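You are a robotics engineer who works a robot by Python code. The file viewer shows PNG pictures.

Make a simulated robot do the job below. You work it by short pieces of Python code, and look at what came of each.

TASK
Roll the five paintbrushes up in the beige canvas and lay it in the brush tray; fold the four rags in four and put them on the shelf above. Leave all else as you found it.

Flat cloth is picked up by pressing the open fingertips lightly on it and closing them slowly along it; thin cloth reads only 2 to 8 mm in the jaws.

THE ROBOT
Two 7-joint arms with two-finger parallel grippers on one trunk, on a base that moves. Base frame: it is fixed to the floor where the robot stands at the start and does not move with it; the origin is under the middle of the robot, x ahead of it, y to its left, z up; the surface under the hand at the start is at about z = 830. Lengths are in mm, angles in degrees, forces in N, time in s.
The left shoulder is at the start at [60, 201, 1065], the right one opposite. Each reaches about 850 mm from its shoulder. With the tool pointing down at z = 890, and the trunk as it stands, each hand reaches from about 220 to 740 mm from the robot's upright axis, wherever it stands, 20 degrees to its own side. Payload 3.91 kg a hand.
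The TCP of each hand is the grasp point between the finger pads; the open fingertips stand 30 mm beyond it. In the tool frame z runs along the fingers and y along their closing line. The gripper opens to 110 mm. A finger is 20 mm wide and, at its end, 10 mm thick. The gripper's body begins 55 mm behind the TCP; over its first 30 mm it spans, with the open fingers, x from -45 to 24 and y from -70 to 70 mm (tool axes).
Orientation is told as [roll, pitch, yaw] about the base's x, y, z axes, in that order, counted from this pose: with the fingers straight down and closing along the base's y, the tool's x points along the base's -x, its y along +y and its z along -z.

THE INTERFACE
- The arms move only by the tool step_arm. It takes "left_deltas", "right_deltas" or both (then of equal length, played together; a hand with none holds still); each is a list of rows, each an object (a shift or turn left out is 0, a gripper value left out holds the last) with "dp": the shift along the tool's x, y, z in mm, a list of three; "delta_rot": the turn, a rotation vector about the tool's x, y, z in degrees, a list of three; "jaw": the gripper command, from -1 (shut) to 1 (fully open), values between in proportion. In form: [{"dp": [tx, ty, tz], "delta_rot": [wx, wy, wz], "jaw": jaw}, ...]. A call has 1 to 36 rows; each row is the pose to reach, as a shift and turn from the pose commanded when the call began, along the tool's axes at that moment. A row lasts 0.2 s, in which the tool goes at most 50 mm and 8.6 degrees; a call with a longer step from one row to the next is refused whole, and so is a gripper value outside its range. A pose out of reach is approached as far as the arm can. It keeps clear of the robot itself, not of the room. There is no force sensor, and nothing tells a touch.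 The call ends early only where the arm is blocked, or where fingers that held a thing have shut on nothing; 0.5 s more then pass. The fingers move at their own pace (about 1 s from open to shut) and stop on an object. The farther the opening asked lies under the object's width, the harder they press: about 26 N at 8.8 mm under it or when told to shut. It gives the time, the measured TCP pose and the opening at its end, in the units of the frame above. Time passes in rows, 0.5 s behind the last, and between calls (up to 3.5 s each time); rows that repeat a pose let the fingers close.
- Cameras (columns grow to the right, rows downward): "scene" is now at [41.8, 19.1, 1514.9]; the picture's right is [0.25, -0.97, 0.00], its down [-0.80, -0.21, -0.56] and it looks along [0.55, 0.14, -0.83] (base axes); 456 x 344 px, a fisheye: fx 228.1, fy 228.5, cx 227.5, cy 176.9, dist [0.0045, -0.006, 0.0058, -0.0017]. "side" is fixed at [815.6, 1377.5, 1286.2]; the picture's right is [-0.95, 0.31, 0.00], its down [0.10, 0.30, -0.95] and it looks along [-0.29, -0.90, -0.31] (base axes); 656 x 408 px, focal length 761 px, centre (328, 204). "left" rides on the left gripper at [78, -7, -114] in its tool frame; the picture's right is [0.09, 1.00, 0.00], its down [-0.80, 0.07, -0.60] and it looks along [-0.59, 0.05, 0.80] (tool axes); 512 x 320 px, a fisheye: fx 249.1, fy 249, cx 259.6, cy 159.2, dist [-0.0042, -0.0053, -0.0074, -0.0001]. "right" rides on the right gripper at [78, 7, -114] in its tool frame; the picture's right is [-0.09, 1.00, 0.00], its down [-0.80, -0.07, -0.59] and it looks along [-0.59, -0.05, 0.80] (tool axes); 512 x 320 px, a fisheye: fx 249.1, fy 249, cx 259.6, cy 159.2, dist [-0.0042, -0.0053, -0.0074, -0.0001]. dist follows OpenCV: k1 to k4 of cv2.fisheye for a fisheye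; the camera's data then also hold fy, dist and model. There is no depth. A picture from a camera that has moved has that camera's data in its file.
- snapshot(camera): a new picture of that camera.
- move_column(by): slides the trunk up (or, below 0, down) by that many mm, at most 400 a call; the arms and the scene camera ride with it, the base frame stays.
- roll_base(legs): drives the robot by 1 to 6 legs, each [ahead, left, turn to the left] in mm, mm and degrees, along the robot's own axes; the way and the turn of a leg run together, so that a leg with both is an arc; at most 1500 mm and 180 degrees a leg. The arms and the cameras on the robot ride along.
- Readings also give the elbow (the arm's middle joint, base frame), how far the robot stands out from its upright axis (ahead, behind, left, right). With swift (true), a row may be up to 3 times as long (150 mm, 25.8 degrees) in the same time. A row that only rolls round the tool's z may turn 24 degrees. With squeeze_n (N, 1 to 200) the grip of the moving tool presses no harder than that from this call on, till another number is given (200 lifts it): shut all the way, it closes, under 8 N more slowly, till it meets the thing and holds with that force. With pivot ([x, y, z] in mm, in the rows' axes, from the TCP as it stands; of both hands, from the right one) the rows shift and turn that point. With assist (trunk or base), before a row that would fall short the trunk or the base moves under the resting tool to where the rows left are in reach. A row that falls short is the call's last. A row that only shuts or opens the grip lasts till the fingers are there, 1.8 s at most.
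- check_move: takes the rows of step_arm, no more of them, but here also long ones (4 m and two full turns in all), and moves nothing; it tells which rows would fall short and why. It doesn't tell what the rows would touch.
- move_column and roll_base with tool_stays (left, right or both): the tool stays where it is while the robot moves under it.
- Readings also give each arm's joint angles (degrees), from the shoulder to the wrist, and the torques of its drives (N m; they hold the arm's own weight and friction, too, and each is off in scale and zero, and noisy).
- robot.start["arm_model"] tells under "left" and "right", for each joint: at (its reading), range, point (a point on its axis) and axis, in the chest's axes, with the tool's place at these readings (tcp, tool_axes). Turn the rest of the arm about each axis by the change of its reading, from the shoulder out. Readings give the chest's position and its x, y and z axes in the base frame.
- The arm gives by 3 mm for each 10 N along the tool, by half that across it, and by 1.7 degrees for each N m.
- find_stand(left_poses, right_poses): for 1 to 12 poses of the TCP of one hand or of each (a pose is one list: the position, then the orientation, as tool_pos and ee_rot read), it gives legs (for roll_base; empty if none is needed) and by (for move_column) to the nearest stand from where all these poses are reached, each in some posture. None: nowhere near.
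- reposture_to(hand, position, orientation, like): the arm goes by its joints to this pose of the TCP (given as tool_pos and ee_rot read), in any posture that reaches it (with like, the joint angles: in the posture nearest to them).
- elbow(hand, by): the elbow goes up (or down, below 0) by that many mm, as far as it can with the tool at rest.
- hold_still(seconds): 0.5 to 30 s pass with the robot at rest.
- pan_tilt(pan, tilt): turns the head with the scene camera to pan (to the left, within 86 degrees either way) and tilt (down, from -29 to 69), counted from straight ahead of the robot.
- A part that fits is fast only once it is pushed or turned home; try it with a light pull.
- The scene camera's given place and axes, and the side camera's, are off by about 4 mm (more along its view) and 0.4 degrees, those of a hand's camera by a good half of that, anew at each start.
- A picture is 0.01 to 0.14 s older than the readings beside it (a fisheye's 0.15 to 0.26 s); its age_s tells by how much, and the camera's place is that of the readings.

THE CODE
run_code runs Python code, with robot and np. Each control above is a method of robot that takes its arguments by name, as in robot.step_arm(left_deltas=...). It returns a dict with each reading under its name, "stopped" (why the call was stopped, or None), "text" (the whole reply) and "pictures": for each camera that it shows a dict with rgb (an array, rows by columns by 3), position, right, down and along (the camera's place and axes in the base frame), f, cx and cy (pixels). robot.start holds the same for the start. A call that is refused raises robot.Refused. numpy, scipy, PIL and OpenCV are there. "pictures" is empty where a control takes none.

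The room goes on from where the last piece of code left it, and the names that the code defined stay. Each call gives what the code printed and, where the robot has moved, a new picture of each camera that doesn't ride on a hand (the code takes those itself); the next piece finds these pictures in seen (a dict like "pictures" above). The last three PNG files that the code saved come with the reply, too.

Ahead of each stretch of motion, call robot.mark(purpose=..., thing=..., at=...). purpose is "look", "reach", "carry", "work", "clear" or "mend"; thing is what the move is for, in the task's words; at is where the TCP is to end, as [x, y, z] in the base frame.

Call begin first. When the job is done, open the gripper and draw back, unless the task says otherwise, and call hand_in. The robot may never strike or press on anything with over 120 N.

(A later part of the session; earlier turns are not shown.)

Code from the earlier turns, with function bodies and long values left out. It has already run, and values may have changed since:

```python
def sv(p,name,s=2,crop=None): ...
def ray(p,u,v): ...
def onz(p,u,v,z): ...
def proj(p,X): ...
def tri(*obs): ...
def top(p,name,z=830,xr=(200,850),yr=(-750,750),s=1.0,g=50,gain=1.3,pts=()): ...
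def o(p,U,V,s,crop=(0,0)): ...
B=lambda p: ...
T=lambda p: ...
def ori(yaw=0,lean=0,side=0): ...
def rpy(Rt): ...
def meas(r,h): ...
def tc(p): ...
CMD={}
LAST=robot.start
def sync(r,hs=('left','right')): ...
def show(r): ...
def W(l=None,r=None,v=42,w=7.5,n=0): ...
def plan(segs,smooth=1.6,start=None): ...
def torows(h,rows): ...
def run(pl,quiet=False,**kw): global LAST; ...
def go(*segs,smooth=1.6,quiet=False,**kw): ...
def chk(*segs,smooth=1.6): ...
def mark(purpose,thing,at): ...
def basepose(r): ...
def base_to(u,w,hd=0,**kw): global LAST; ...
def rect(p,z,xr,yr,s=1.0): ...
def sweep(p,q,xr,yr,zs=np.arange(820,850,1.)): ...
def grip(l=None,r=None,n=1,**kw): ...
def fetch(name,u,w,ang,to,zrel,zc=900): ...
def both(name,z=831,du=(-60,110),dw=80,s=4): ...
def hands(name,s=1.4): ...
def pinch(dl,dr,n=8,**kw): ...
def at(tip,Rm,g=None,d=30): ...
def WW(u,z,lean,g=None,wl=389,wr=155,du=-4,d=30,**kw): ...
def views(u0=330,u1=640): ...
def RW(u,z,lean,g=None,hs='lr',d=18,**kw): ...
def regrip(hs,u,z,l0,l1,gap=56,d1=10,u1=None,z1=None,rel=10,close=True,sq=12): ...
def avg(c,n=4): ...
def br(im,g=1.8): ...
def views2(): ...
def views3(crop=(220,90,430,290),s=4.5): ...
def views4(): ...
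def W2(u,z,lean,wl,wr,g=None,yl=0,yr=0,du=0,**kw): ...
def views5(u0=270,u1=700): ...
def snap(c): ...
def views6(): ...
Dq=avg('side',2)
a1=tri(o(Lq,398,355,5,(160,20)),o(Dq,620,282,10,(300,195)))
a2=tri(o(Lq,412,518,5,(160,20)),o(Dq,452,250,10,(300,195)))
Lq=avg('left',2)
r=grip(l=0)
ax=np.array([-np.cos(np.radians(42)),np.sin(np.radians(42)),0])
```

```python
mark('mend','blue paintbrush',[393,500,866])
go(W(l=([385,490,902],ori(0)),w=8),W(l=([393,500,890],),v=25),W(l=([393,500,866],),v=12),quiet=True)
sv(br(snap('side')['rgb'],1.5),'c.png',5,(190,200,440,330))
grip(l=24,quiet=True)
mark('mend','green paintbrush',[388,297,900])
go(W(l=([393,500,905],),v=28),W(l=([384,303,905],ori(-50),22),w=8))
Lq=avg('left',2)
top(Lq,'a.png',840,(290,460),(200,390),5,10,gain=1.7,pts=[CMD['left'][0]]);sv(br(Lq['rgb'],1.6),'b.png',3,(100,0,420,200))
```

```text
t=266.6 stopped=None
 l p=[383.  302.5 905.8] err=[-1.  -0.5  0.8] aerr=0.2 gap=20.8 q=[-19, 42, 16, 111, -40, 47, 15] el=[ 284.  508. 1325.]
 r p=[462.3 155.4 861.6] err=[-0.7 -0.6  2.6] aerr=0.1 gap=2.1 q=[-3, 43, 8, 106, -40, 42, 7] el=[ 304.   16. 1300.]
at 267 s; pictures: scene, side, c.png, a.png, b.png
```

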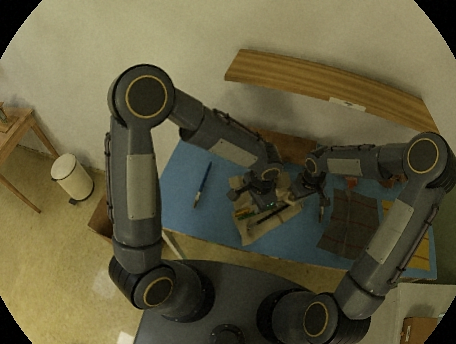

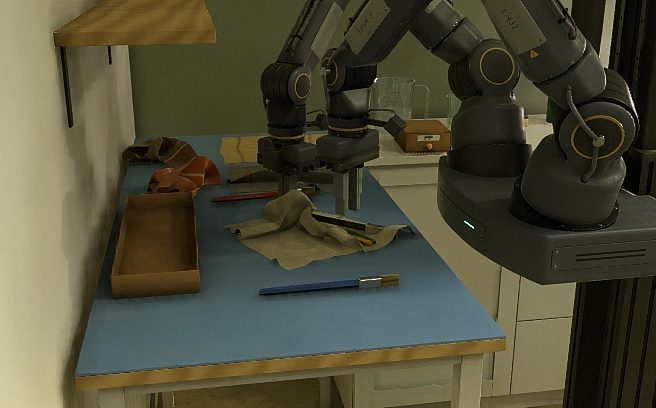

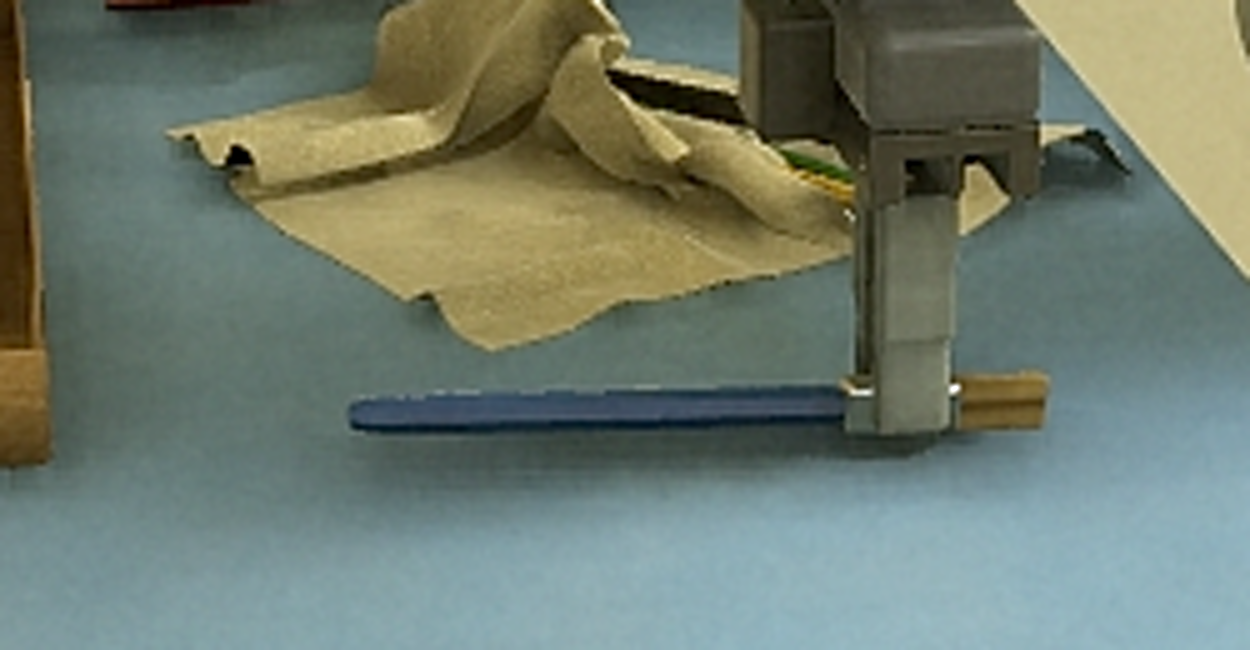

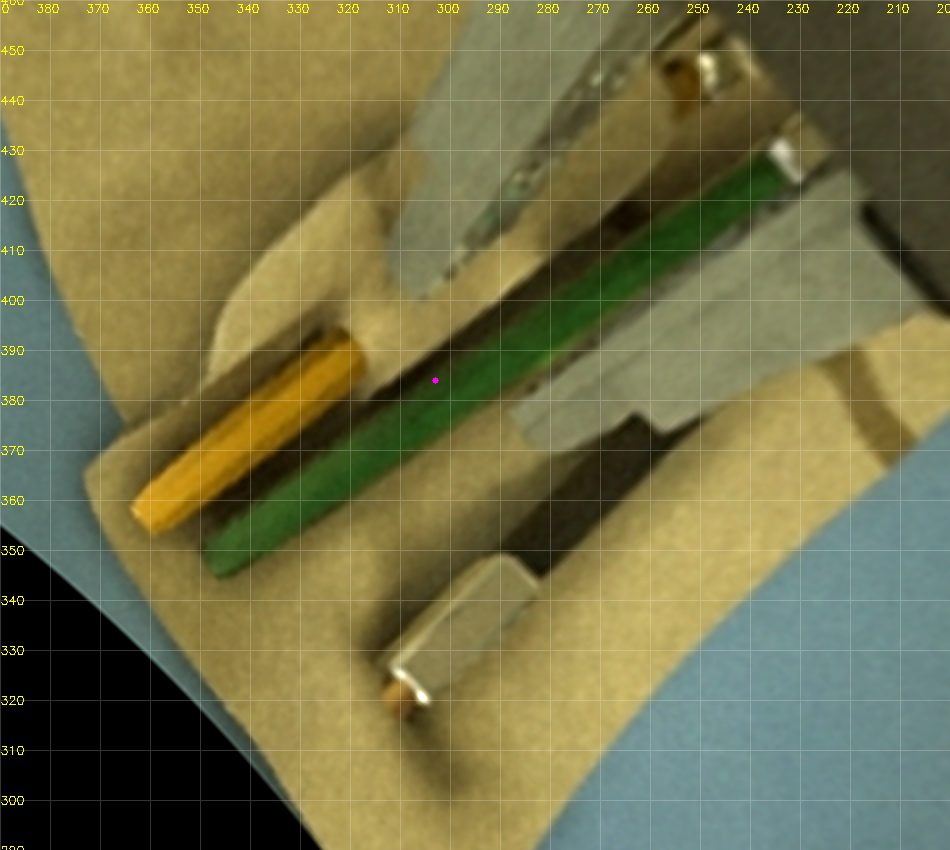

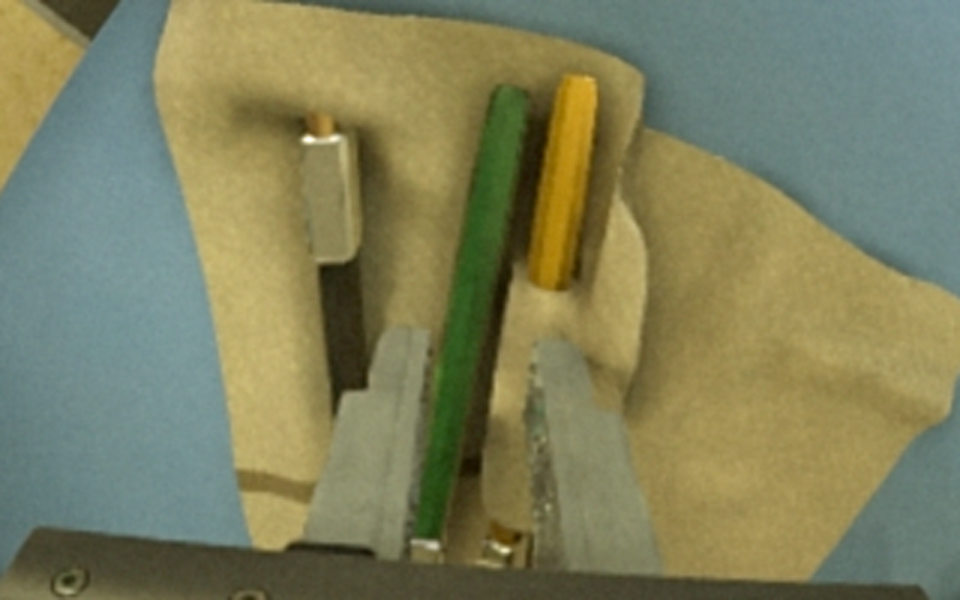

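```python
mark('mend','yellow paintbrush',[364,343,864])
go(W(l=([361,341,890],ori(-53),36),v=25),W(l=([361,341,864.5],),v=12),smooth=1.2,quiet=True)
sv(br(snap('left')['rgb'],1.6),'a.png',3,(100,0,420,200))
go(W(l=([364.5,343.6,864.5],None,22),n=3),W(l=(None,None,0),n=1),smooth=.5)
mark('mend','yellow paintbrush',[342,380,872])
go(W(l=([358,353,870],),v=8),W(l=([342,380,872],ori(-55)),v=10))
sv(br(snap('left')['rgb'],1.6),'b.png',3,(100,0,420,200));sv(br(snap('side')['rgb'],1.5),'c.png',6,(220,170,440,300))
```

```text
t=275.7 stopped=None
 l p=[363.5 342.9 865.1] err=[-1.  -0.7  0.6] aerr=0.3 gap=22.1 q=[-16, 43, 12, 119, -46, 37, 14] el=[ 290.  517. 1320.]
 r p=[462.3 155.4 861.6] err=[-0.7 -0.6  2.6] aerr=0.1 gap=2.1 q=[-3, 43, 8, 106, -40, 42, 7] el=[ 304.   16. 1299.]
t=277.9 stopped=None
 l p=[341.2 379.9 873.3] err=[-0.8 -0.1  1.3] aerr=0.3 gap=22.1 q=[-13, 37, 11, 127, -48, 35, 11] el=[ 267.  542. 1335.]
 r p=[462.3 156.1 861.6] err=[-0.7  0.1  2.6] aerr=0.1 gap=2.1 q=[-3, 44, 8, 105, -40, 42, 7] el=[ 304.   16. 1299.]
at 279 s; pictures: scene, side, a.png, b.png, c.png
```

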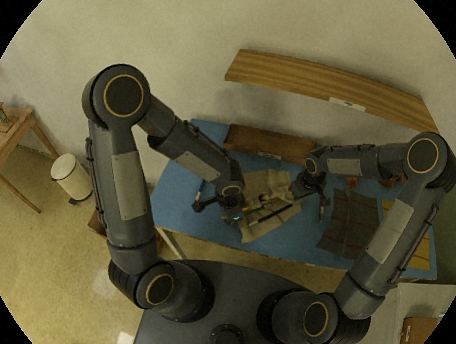

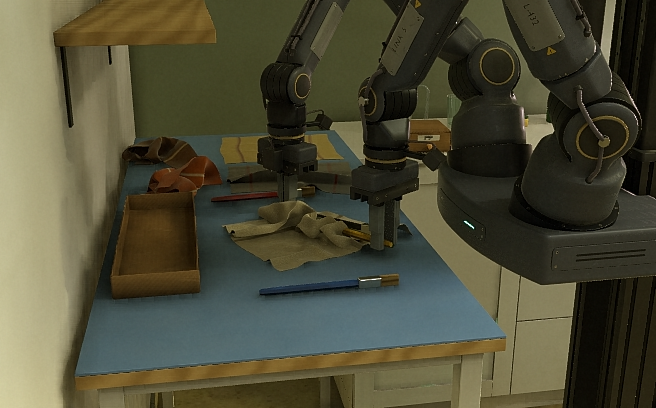

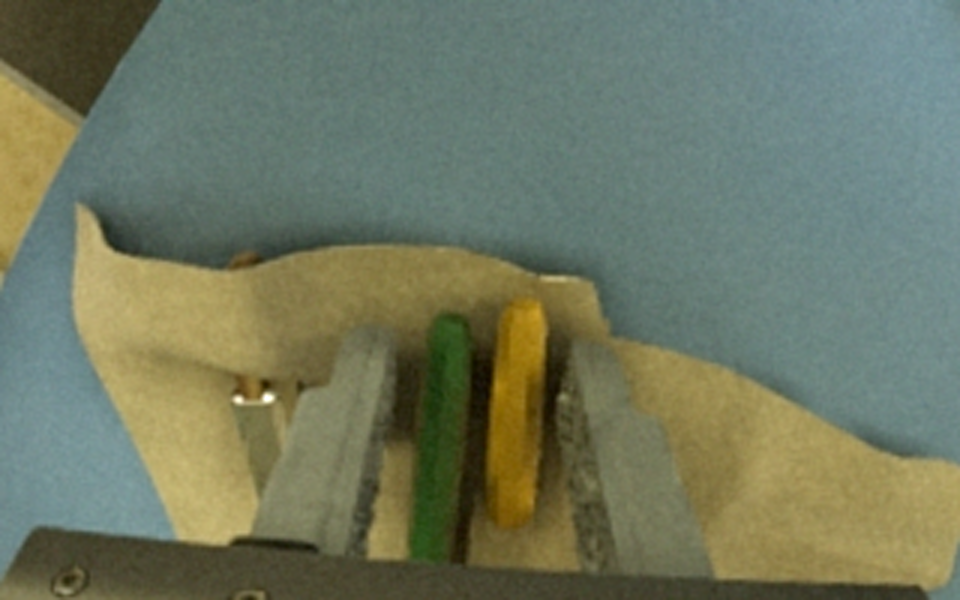

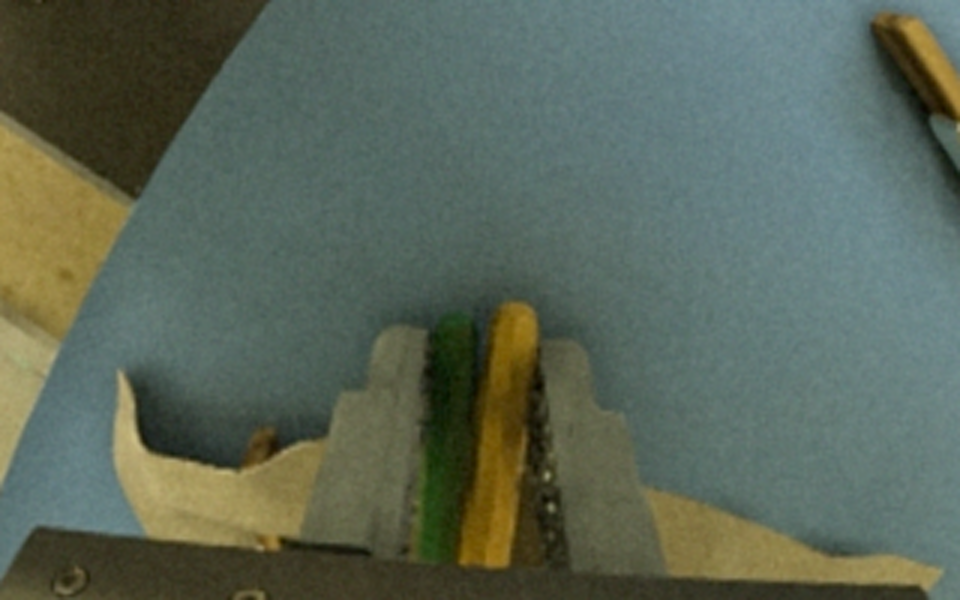

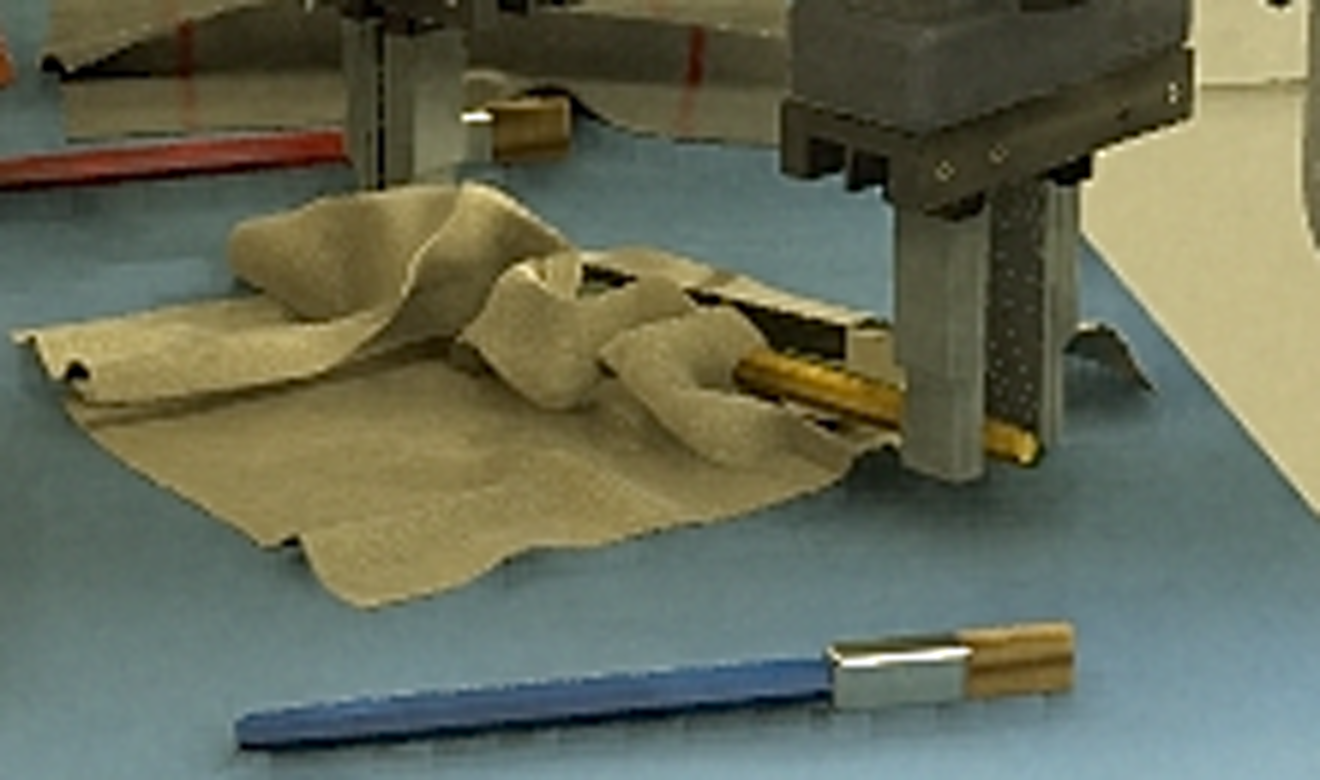

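```python
mark('mend','yellow paintbrush',[280,500,882])
go(W(l=([310,432,878],ori(-58)),v=12),W(l=([285,490,882],ori(-62)),v=12))
sv(br(snap('left')['rgb'],1.6),'b.png',3,(100,0,420,200));sv(br(snap('side')['rgb'],1.5),'c.png',5,(220,170,480,320));top(snap('scene'),'a.png',842,(240,640),(60,620),2.2,20,gain=1.5)
```

```text
t=282.7 stopped=stopped in row 9 (left hand): the held thing left the tool; the commanded pose is now the measured one
 l p=[298.7 455.4 881. ] err=[ 13.7 -34.6  -1. ] aerr=2.4 gap=0.0 q=[-3, 25, 9, 139, -51, 31, -1] el=[ 213.  590. 1355.]
 r p=[462.3 155.6 861.8] err=[-0.7 -0.4  2.8] aerr=0.1 gap=2.1 q=[-3, 43, 8, 105, -40, 42, 7] el=[ 304.   16. 1299.]
clock: 282.7
left_tool_pos: [352.0, 415.6, 881.0]
left_ee_rot: [0.1, 0.1, -66.6]
left_finger_gap: 0.0
left_joint angles: [-3.0, 25.2, 8.7, 138.6, -51.3, 30.8, -1.1]
left_joint torques: [-2.24, -8.56, 1.01, -1.45, -0.04, -0.01, 0.03]
left_elbow: [283.0, 560.0, 1355.0]
right_tool_pos: [477.8, 98.1, 861.8]
right_ee_rot: [-0.1, 0.0, 28.0]
right_finger_gap: 2.1
right_joint angles: [-2.7, 43.4, 8.2, 105.4, -40.0, 42.1, 6.8]
right_joint torques: [-4.82, -12.99, 2.05, -3.61, -0.12, -0.03, 0.1]
right_elbow: [304.0, -21.0, 1299.0]
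left joints allow a turn about the tool's z of: [190.0, -290.0]
trunk travel left (down, up): [-509.0, 81.0]
robot x, y, heading: [46.0, 283.3, -6.6]
stands out: [510.0, 290.0, 370.0, 340.0]
chest position: [47.9, 286.5, 1064.7]
chest axes: [[0.9932, -0.1164, -0.0018], [0.1164, 0.9932, -0.0001], [0.0018, -0.0001, 1.0]]
head pan, tilt: [14.4, 55.5]
stopped in row 9 (left hand): the held thing left the tool; the commanded pose is now the measured one
Traceback (most recent call last):
  File "code56", line 3, in <module>
    go(W(l=([310,432,878],ori(-58)),v=12),W(l=([285,490,882],ori(-62)),v=12))
    ~~^^^^^^^^^^^^^^^^^^^^^^^^^^^^^^^^^^^^^^^^^^^^^^^^^^^^^^^^^^^^^^^^^^^^^^^
  File "code5", line 48, in go
    def go(*segs,smooth=1.6,quiet=False,**kw): return run(plan(segs,smooth),quiet,**kw)
                                                      ~~~^^^^^^^^^^^^^^^^^^^^^^^^^^^^^^
  File "code5", line 45, in run
    show(r);print(r['text']);raise RuntimeError('move fell short')
                             ^^^^^^^^^^^^^^^^^^^^^^^^^^^^^^^^^^^^^
RuntimeError: move fell short
at 283 s; pictures: scene, side
```

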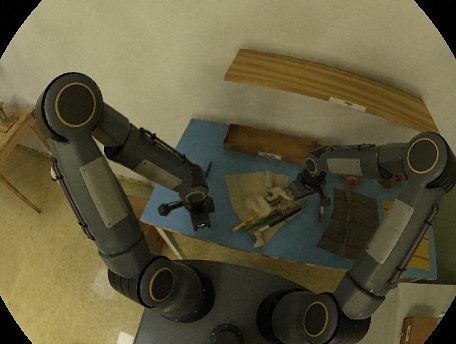

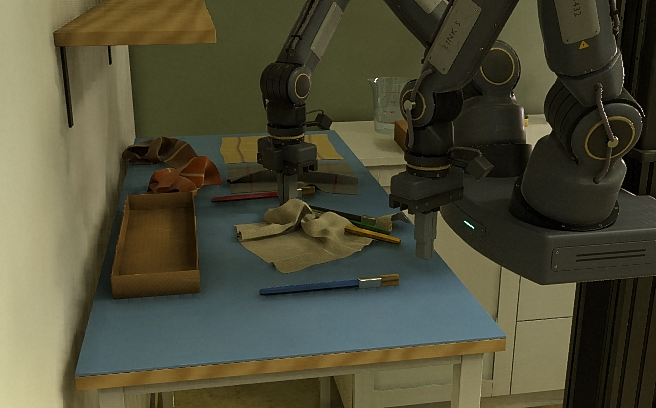

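```python
sync(LAST,('left',));CMD['left'][2]=0
sv(br(np.hstack([snap('left')['rgb'],snap('right')['rgb']]),1.6),'b.png',1.5);sv(br(snap('side')['rgb'],1.6),'c.png',7,(230,185,420,290));top(snap('scene'),'a.png',842,(240,600),(100,500),3,20,gain=1.5)
```

```text
at 283 s; pictures: b.png, c.png, a.png
```

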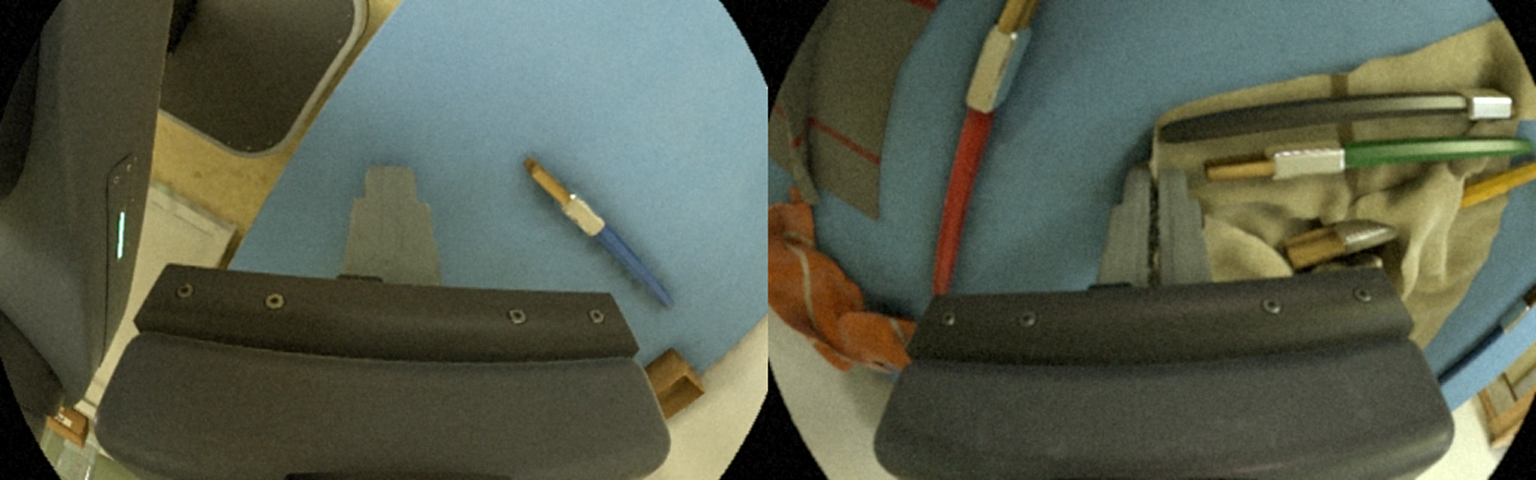

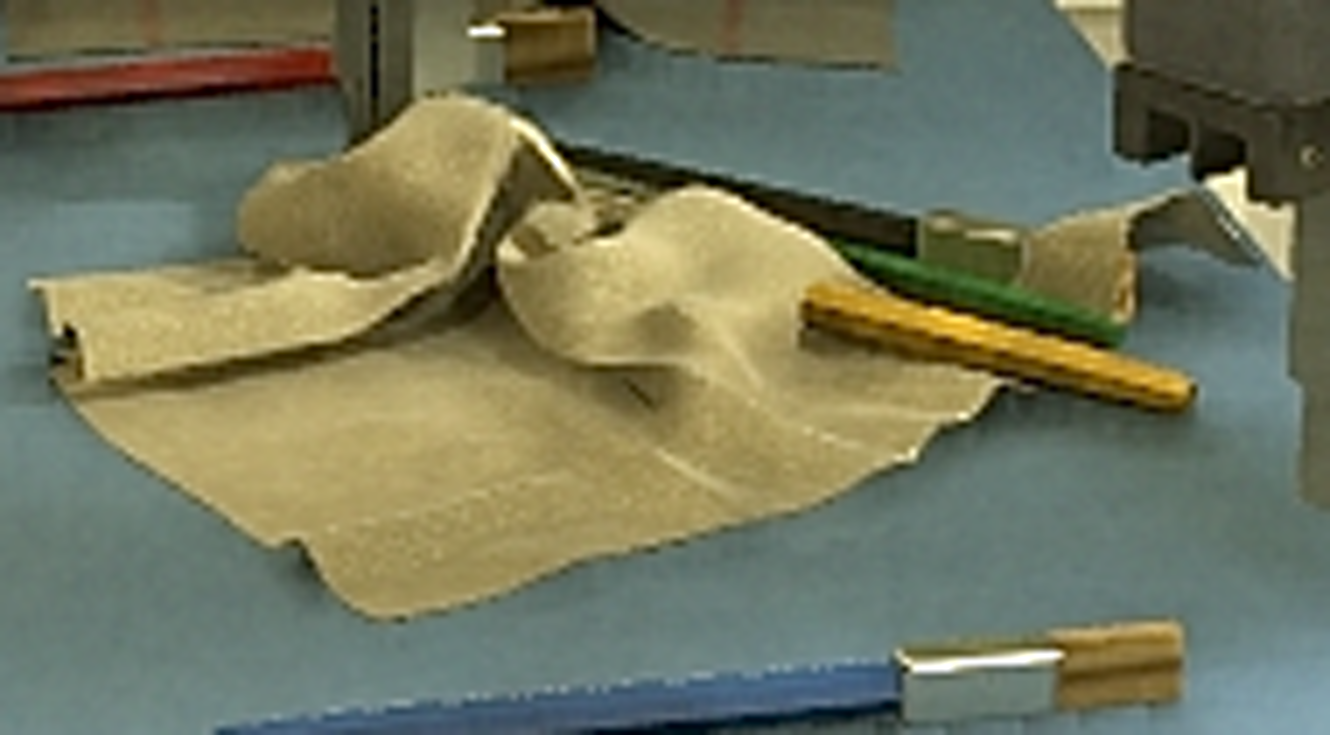

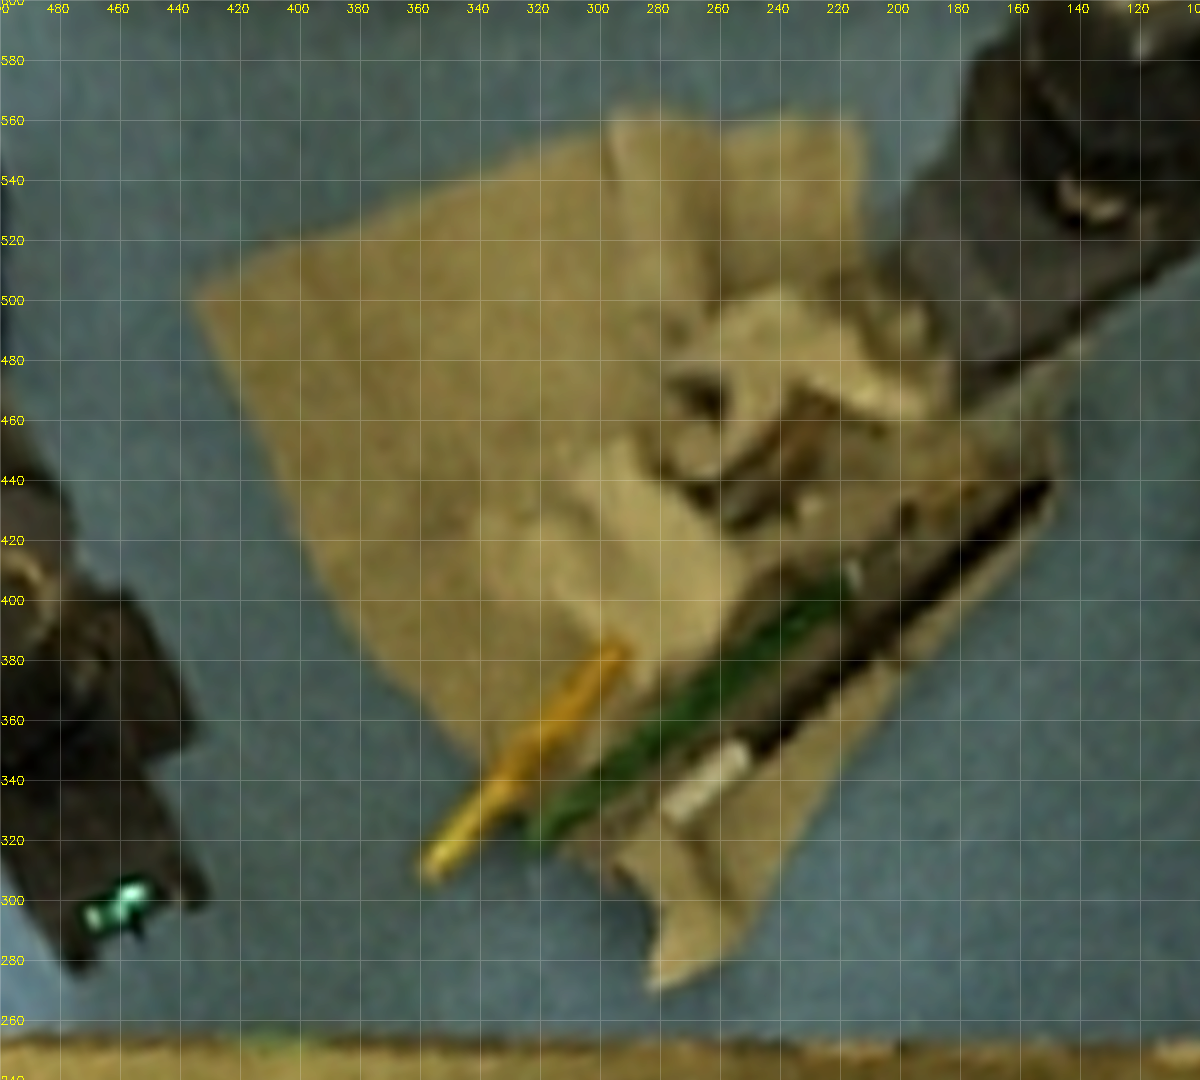

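```python
mark('mend','yellow paintbrush',[328,330,895])
go(W(l=([310,400,900],None,20),v=35),W(l=([328,330,898],ori(-40),20),v=35))
Lq=avg('left',2);Dq=avg('side',2)
top(Lq,'a.png',840,(280,440),(210,390),5,10,gain=1.7,pts=[CMD['left'][0]]);sv(br(Lq['rgb'],1.6),'b.png',3,(100,0,420,200));sv(br(Dq['rgb'],1.6),'c.png',10,(310,200,420,270))
```

```text
t=284.3 stopped=None
 l p=[327.7 329.7 898. ] err=[-0.3 -0.3 -0. ] aerr=0.1 gap=20.0 q=[-23, 36, 11, 124, -40, 38, 28] el=[ 254.  511. 1348.]
 r p=[462.3 155.5 861.9] err=[-0.7 -0.5  2.9] aerr=0.1 gap=2.1 q=[-3, 43, 8, 106, -40, 42, 7] el=[ 304.   17. 1300.]
at 284 s; pictures: scene, side, a.png, b.png, c.png
```

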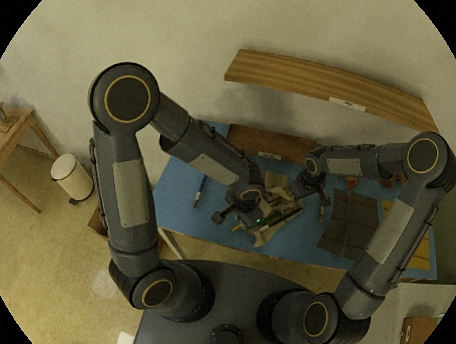

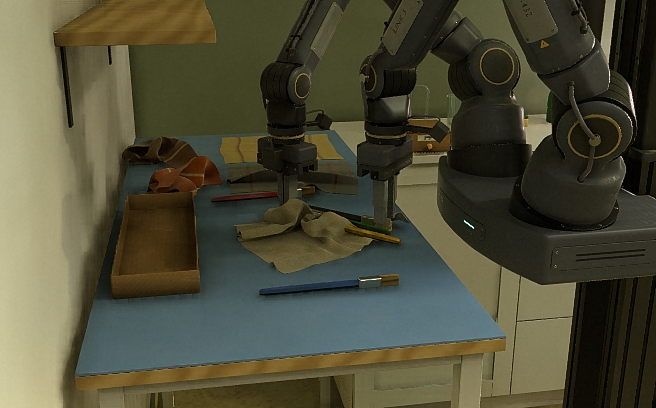

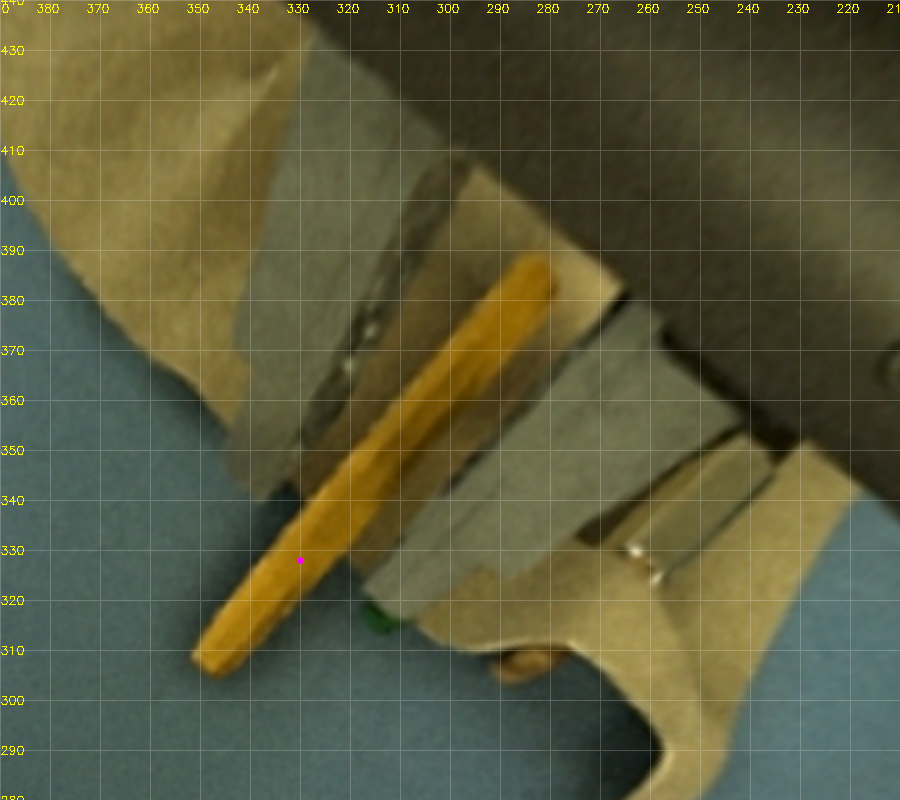

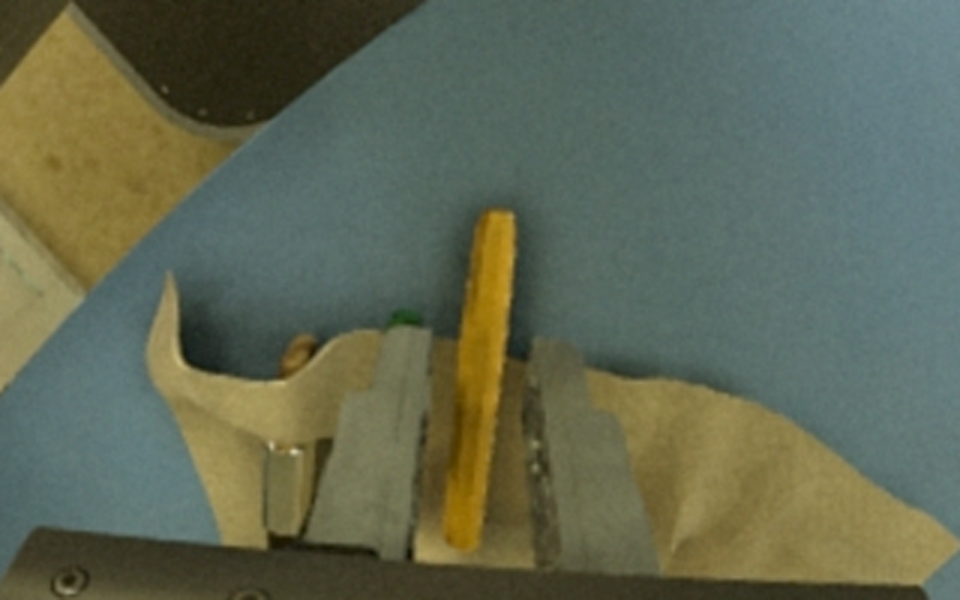

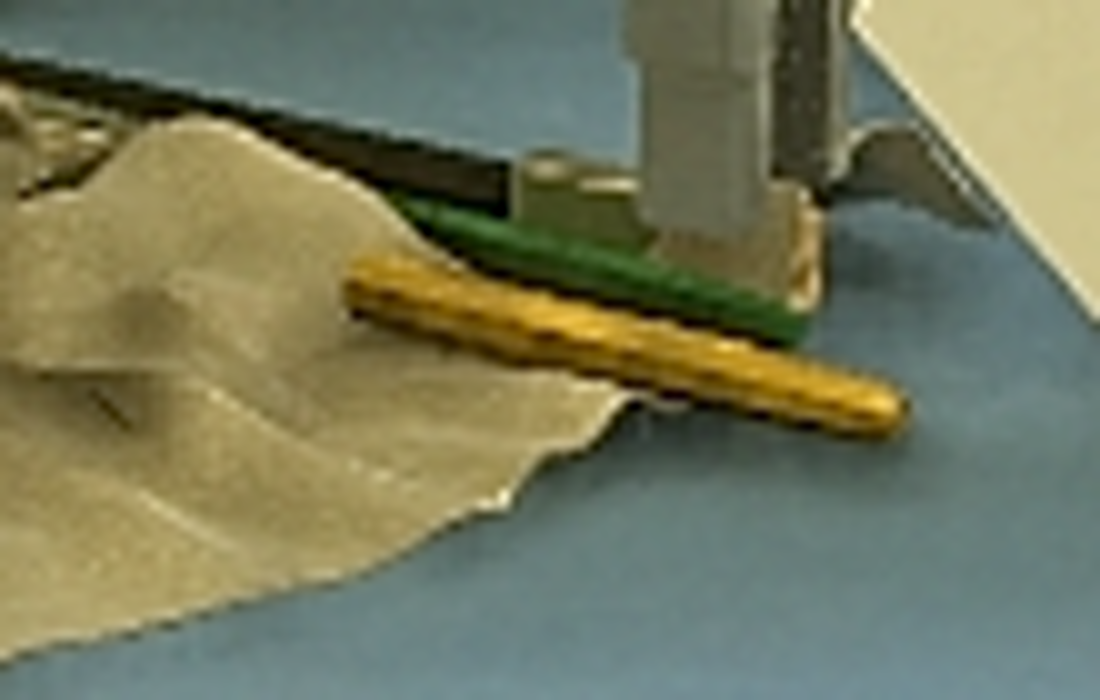

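```python
e=tri(o(Lq,497,215,3,(100,0)),o(Dq,900,410,10,(310,200)));print(e)
zt=max(863,e[0][2]+24)
mark('mend','yellow paintbrush',[328,330,zt])
go(W(l=([328,330.5,zt],),v=14),smooth=1,quiet=True)
r=grip(l=0);assert r['left_finger_gap']>7
mark('mend','yellow paintbrush',[295,405,zt+8])
go(W(l=([312,350,zt+6],ori(-45)),v=10),W(l=([296,400,zt+8],ori(-56)),v=10))
sv(br(snap('side')['rgb'],1.6),'c.png',6,(230,185,460,300));top(snap('scene'),'a.png',842,(240,600),(100,500),3,20,gain=1.5);sv(br(np.hstack([snap('left')['rgb'],snap('right')['rgb']]),1.6),'b.png',1.5)
```

```text
(array([306.3, 348.8, 838.1]), [[-0.4, -1.9], [-0.8, -0.3]])
t=286.3 stopped=None
 l p=[328.2 329.7 871.8] err=[ 0.2 -0.8  8.8] aerr=0.4 gap=0.0 q=[-25, 41, 8, 124, -44, 33, 32] el=[ 270.  494. 1337.]
 r p=[462.3 155.6 861.7] err=[-0.7 -0.4  2.7] aerr=0.1 gap=2.1 q=[-3, 44, 8, 105, -40, 42, 7] el=[ 305.   16. 1299.]
Traceback (most recent call last):
  File "code59", line 6, in <module>
    r=grip(l=0);assert r['left_finger_gap']>7
                       ^^^^^^^^^^^^^^^^^^^^^^
AssertionError
at 287 s; pictures: scene, side
```

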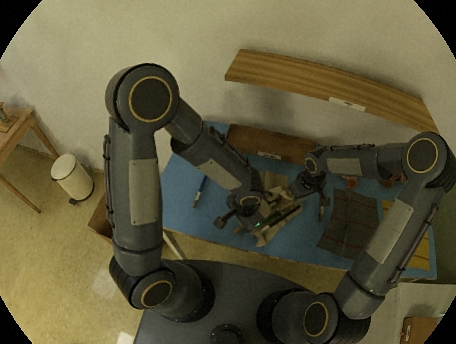

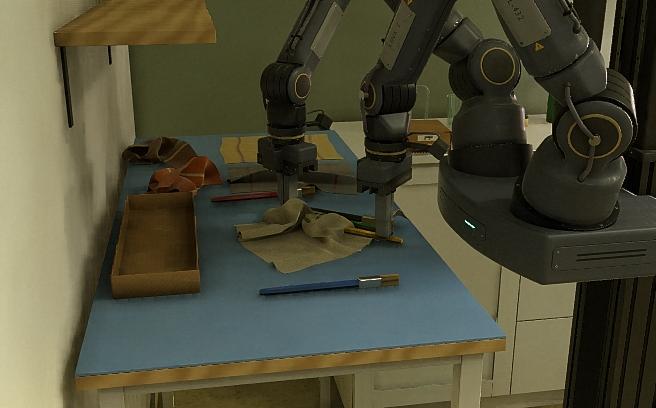

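```python
go(W(l=([324,335,886],None,0),v=14),W(l=([322,337,888],None,20),n=2),smooth=.8)
Lq=avg('left',2)
top(Lq,'a.png',838,(280,400),(250,390),6,10,gain=1.7,pts=[CMD['left'][0]]);sv(br(snap('side')['rgb'],1.6),'c.png',10,(310,200,420,270))
```

```text
t=288.0 stopped=None
 l p=[322.1 336.6 888.4] err=[ 0.1 -0.4  0.4] aerr=0.1 gap=20.0 q=[-24, 37, 10, 126, -41, 36, 29] el=[ 255.  508. 1347.]
 r p=[462.6 155.4 861.7] err=[-0.4 -0.6  2.7] aerr=0.1 gap=2.1 q=[-3, 43, 8, 105, -40, 42, 7] el=[ 304.   17. 1299.]
at 288 s; pictures: scene, side, a.png, c.png
```

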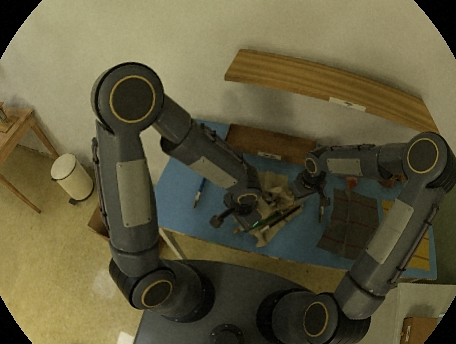

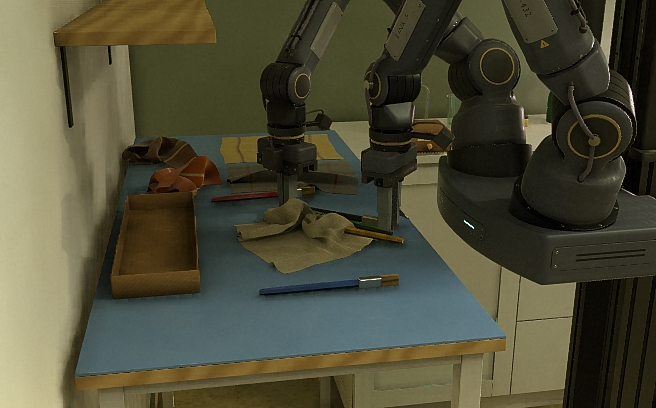

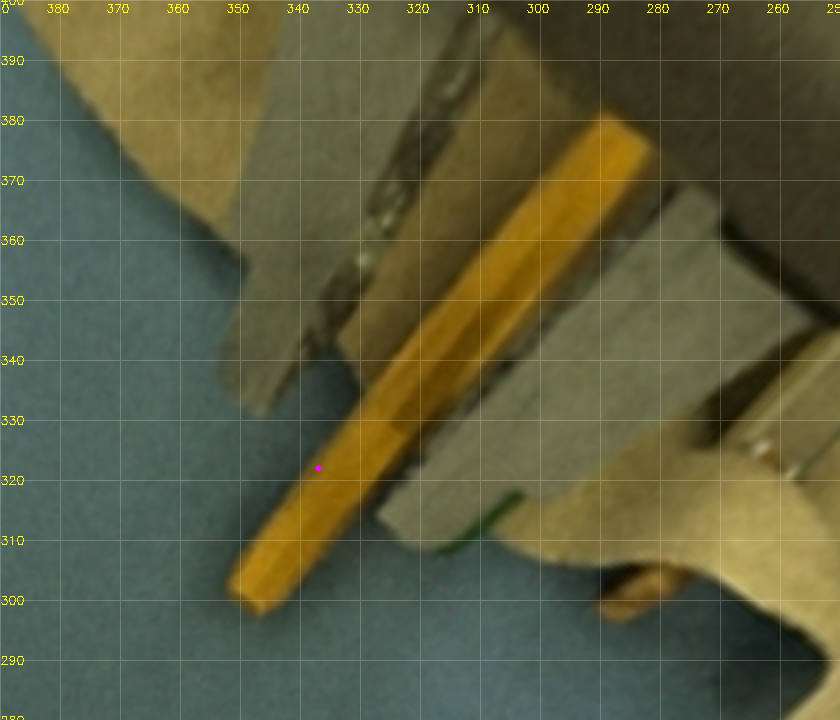

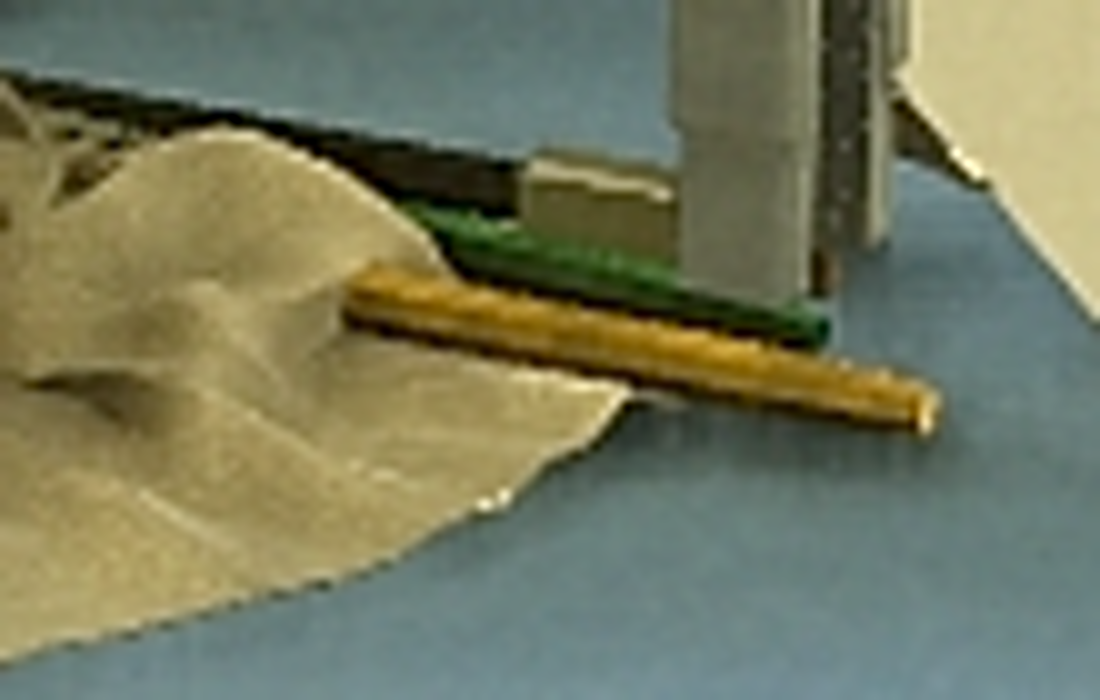

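```python
A=np.array([.773,-.634,0]);Nn=np.array([.634,.773,0]);Z=np.array([0,0,1.])
mark('mend','yellow paintbrush',A*40+Nn*462+Z*863)
r=go(W(l=(A*25+Nn*462.3+Z*880,ori(-39.5),22),v=14),W(l=(A*25+Nn*462.3+Z*863,),v=10),W(l=(A*25+Nn*462.3+Z*863,),n=1),W(l=(A*41+Nn*462+Z*863,),v=8),smooth=.8)
assert meas(r,'left')[0][2]<866
r=grip(l=0);assert r['left_finger_gap']>7
mark('mend','yellow paintbrush',[295,405,872])
go(W(l=([308,352,869],ori(-45)),v=10),W(l=([294,400,872],ori(-56)),v=10))
sv(br(snap('side')['rgb'],1.6),'c.png',6,(230,185,460,300));top(snap('scene'),'a.png',842,(240,600),(100,500),3,20,gain=1.5);sv(br(np.hstack([snap('left')['rgb'],snap('right')['rgb']]),1.6),'b.png',1.5)
```

```text
t=289.9 stopped=None
 l p=[323.9 331.2 862.7] err=[-0.7  0.1 -0.3] aerr=0.2 gap=22.9 q=[-26, 42, 7, 125, -44, 32, 33] el=[ 274.  487. 1334.]
 r p=[462.7 155.2 861.7] err=[-0.3 -0.8  2.7] aerr=0.1 gap=2.1 q=[-3, 43, 8, 105, -40, 42, 7] el=[ 304.   17. 1299.]
t=290.7 stopped=None
 l p=[324.3 330.8 862.8] err=[-0.3 -0.3 -0.2] aerr=0.3 gap=10.7 q=[-26, 42, 6, 125, -45, 32, 34] el=[ 273.  485. 1335.]
 r p=[462.6 155.4 861.7] err=[-0.4 -0.6  2.7] aerr=0.1 gap=2.1 q=[-3, 44, 8, 105, -40, 42, 7] el=[ 304.   17. 1299.]
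t=293.4 stopped=None
 l p=[294.4 400.  871.8] err=[ 0.4 -0.  -0.2] aerr=0.2 gap=10.7 q=[-15, 32, 8, 136, -52, 30, 16] el=[ 244.  547. 1349.]
 r p=[462.3 156.  861.7] err=[-0.7  0.   2.7] aerr=0.1 gap=2.1 q=[-3, 43, 8, 105, -40, 42, 7] el=[ 304.   16. 1299.]
at 294 s; pictures: scene, side, c.png, a.png, b.png
```

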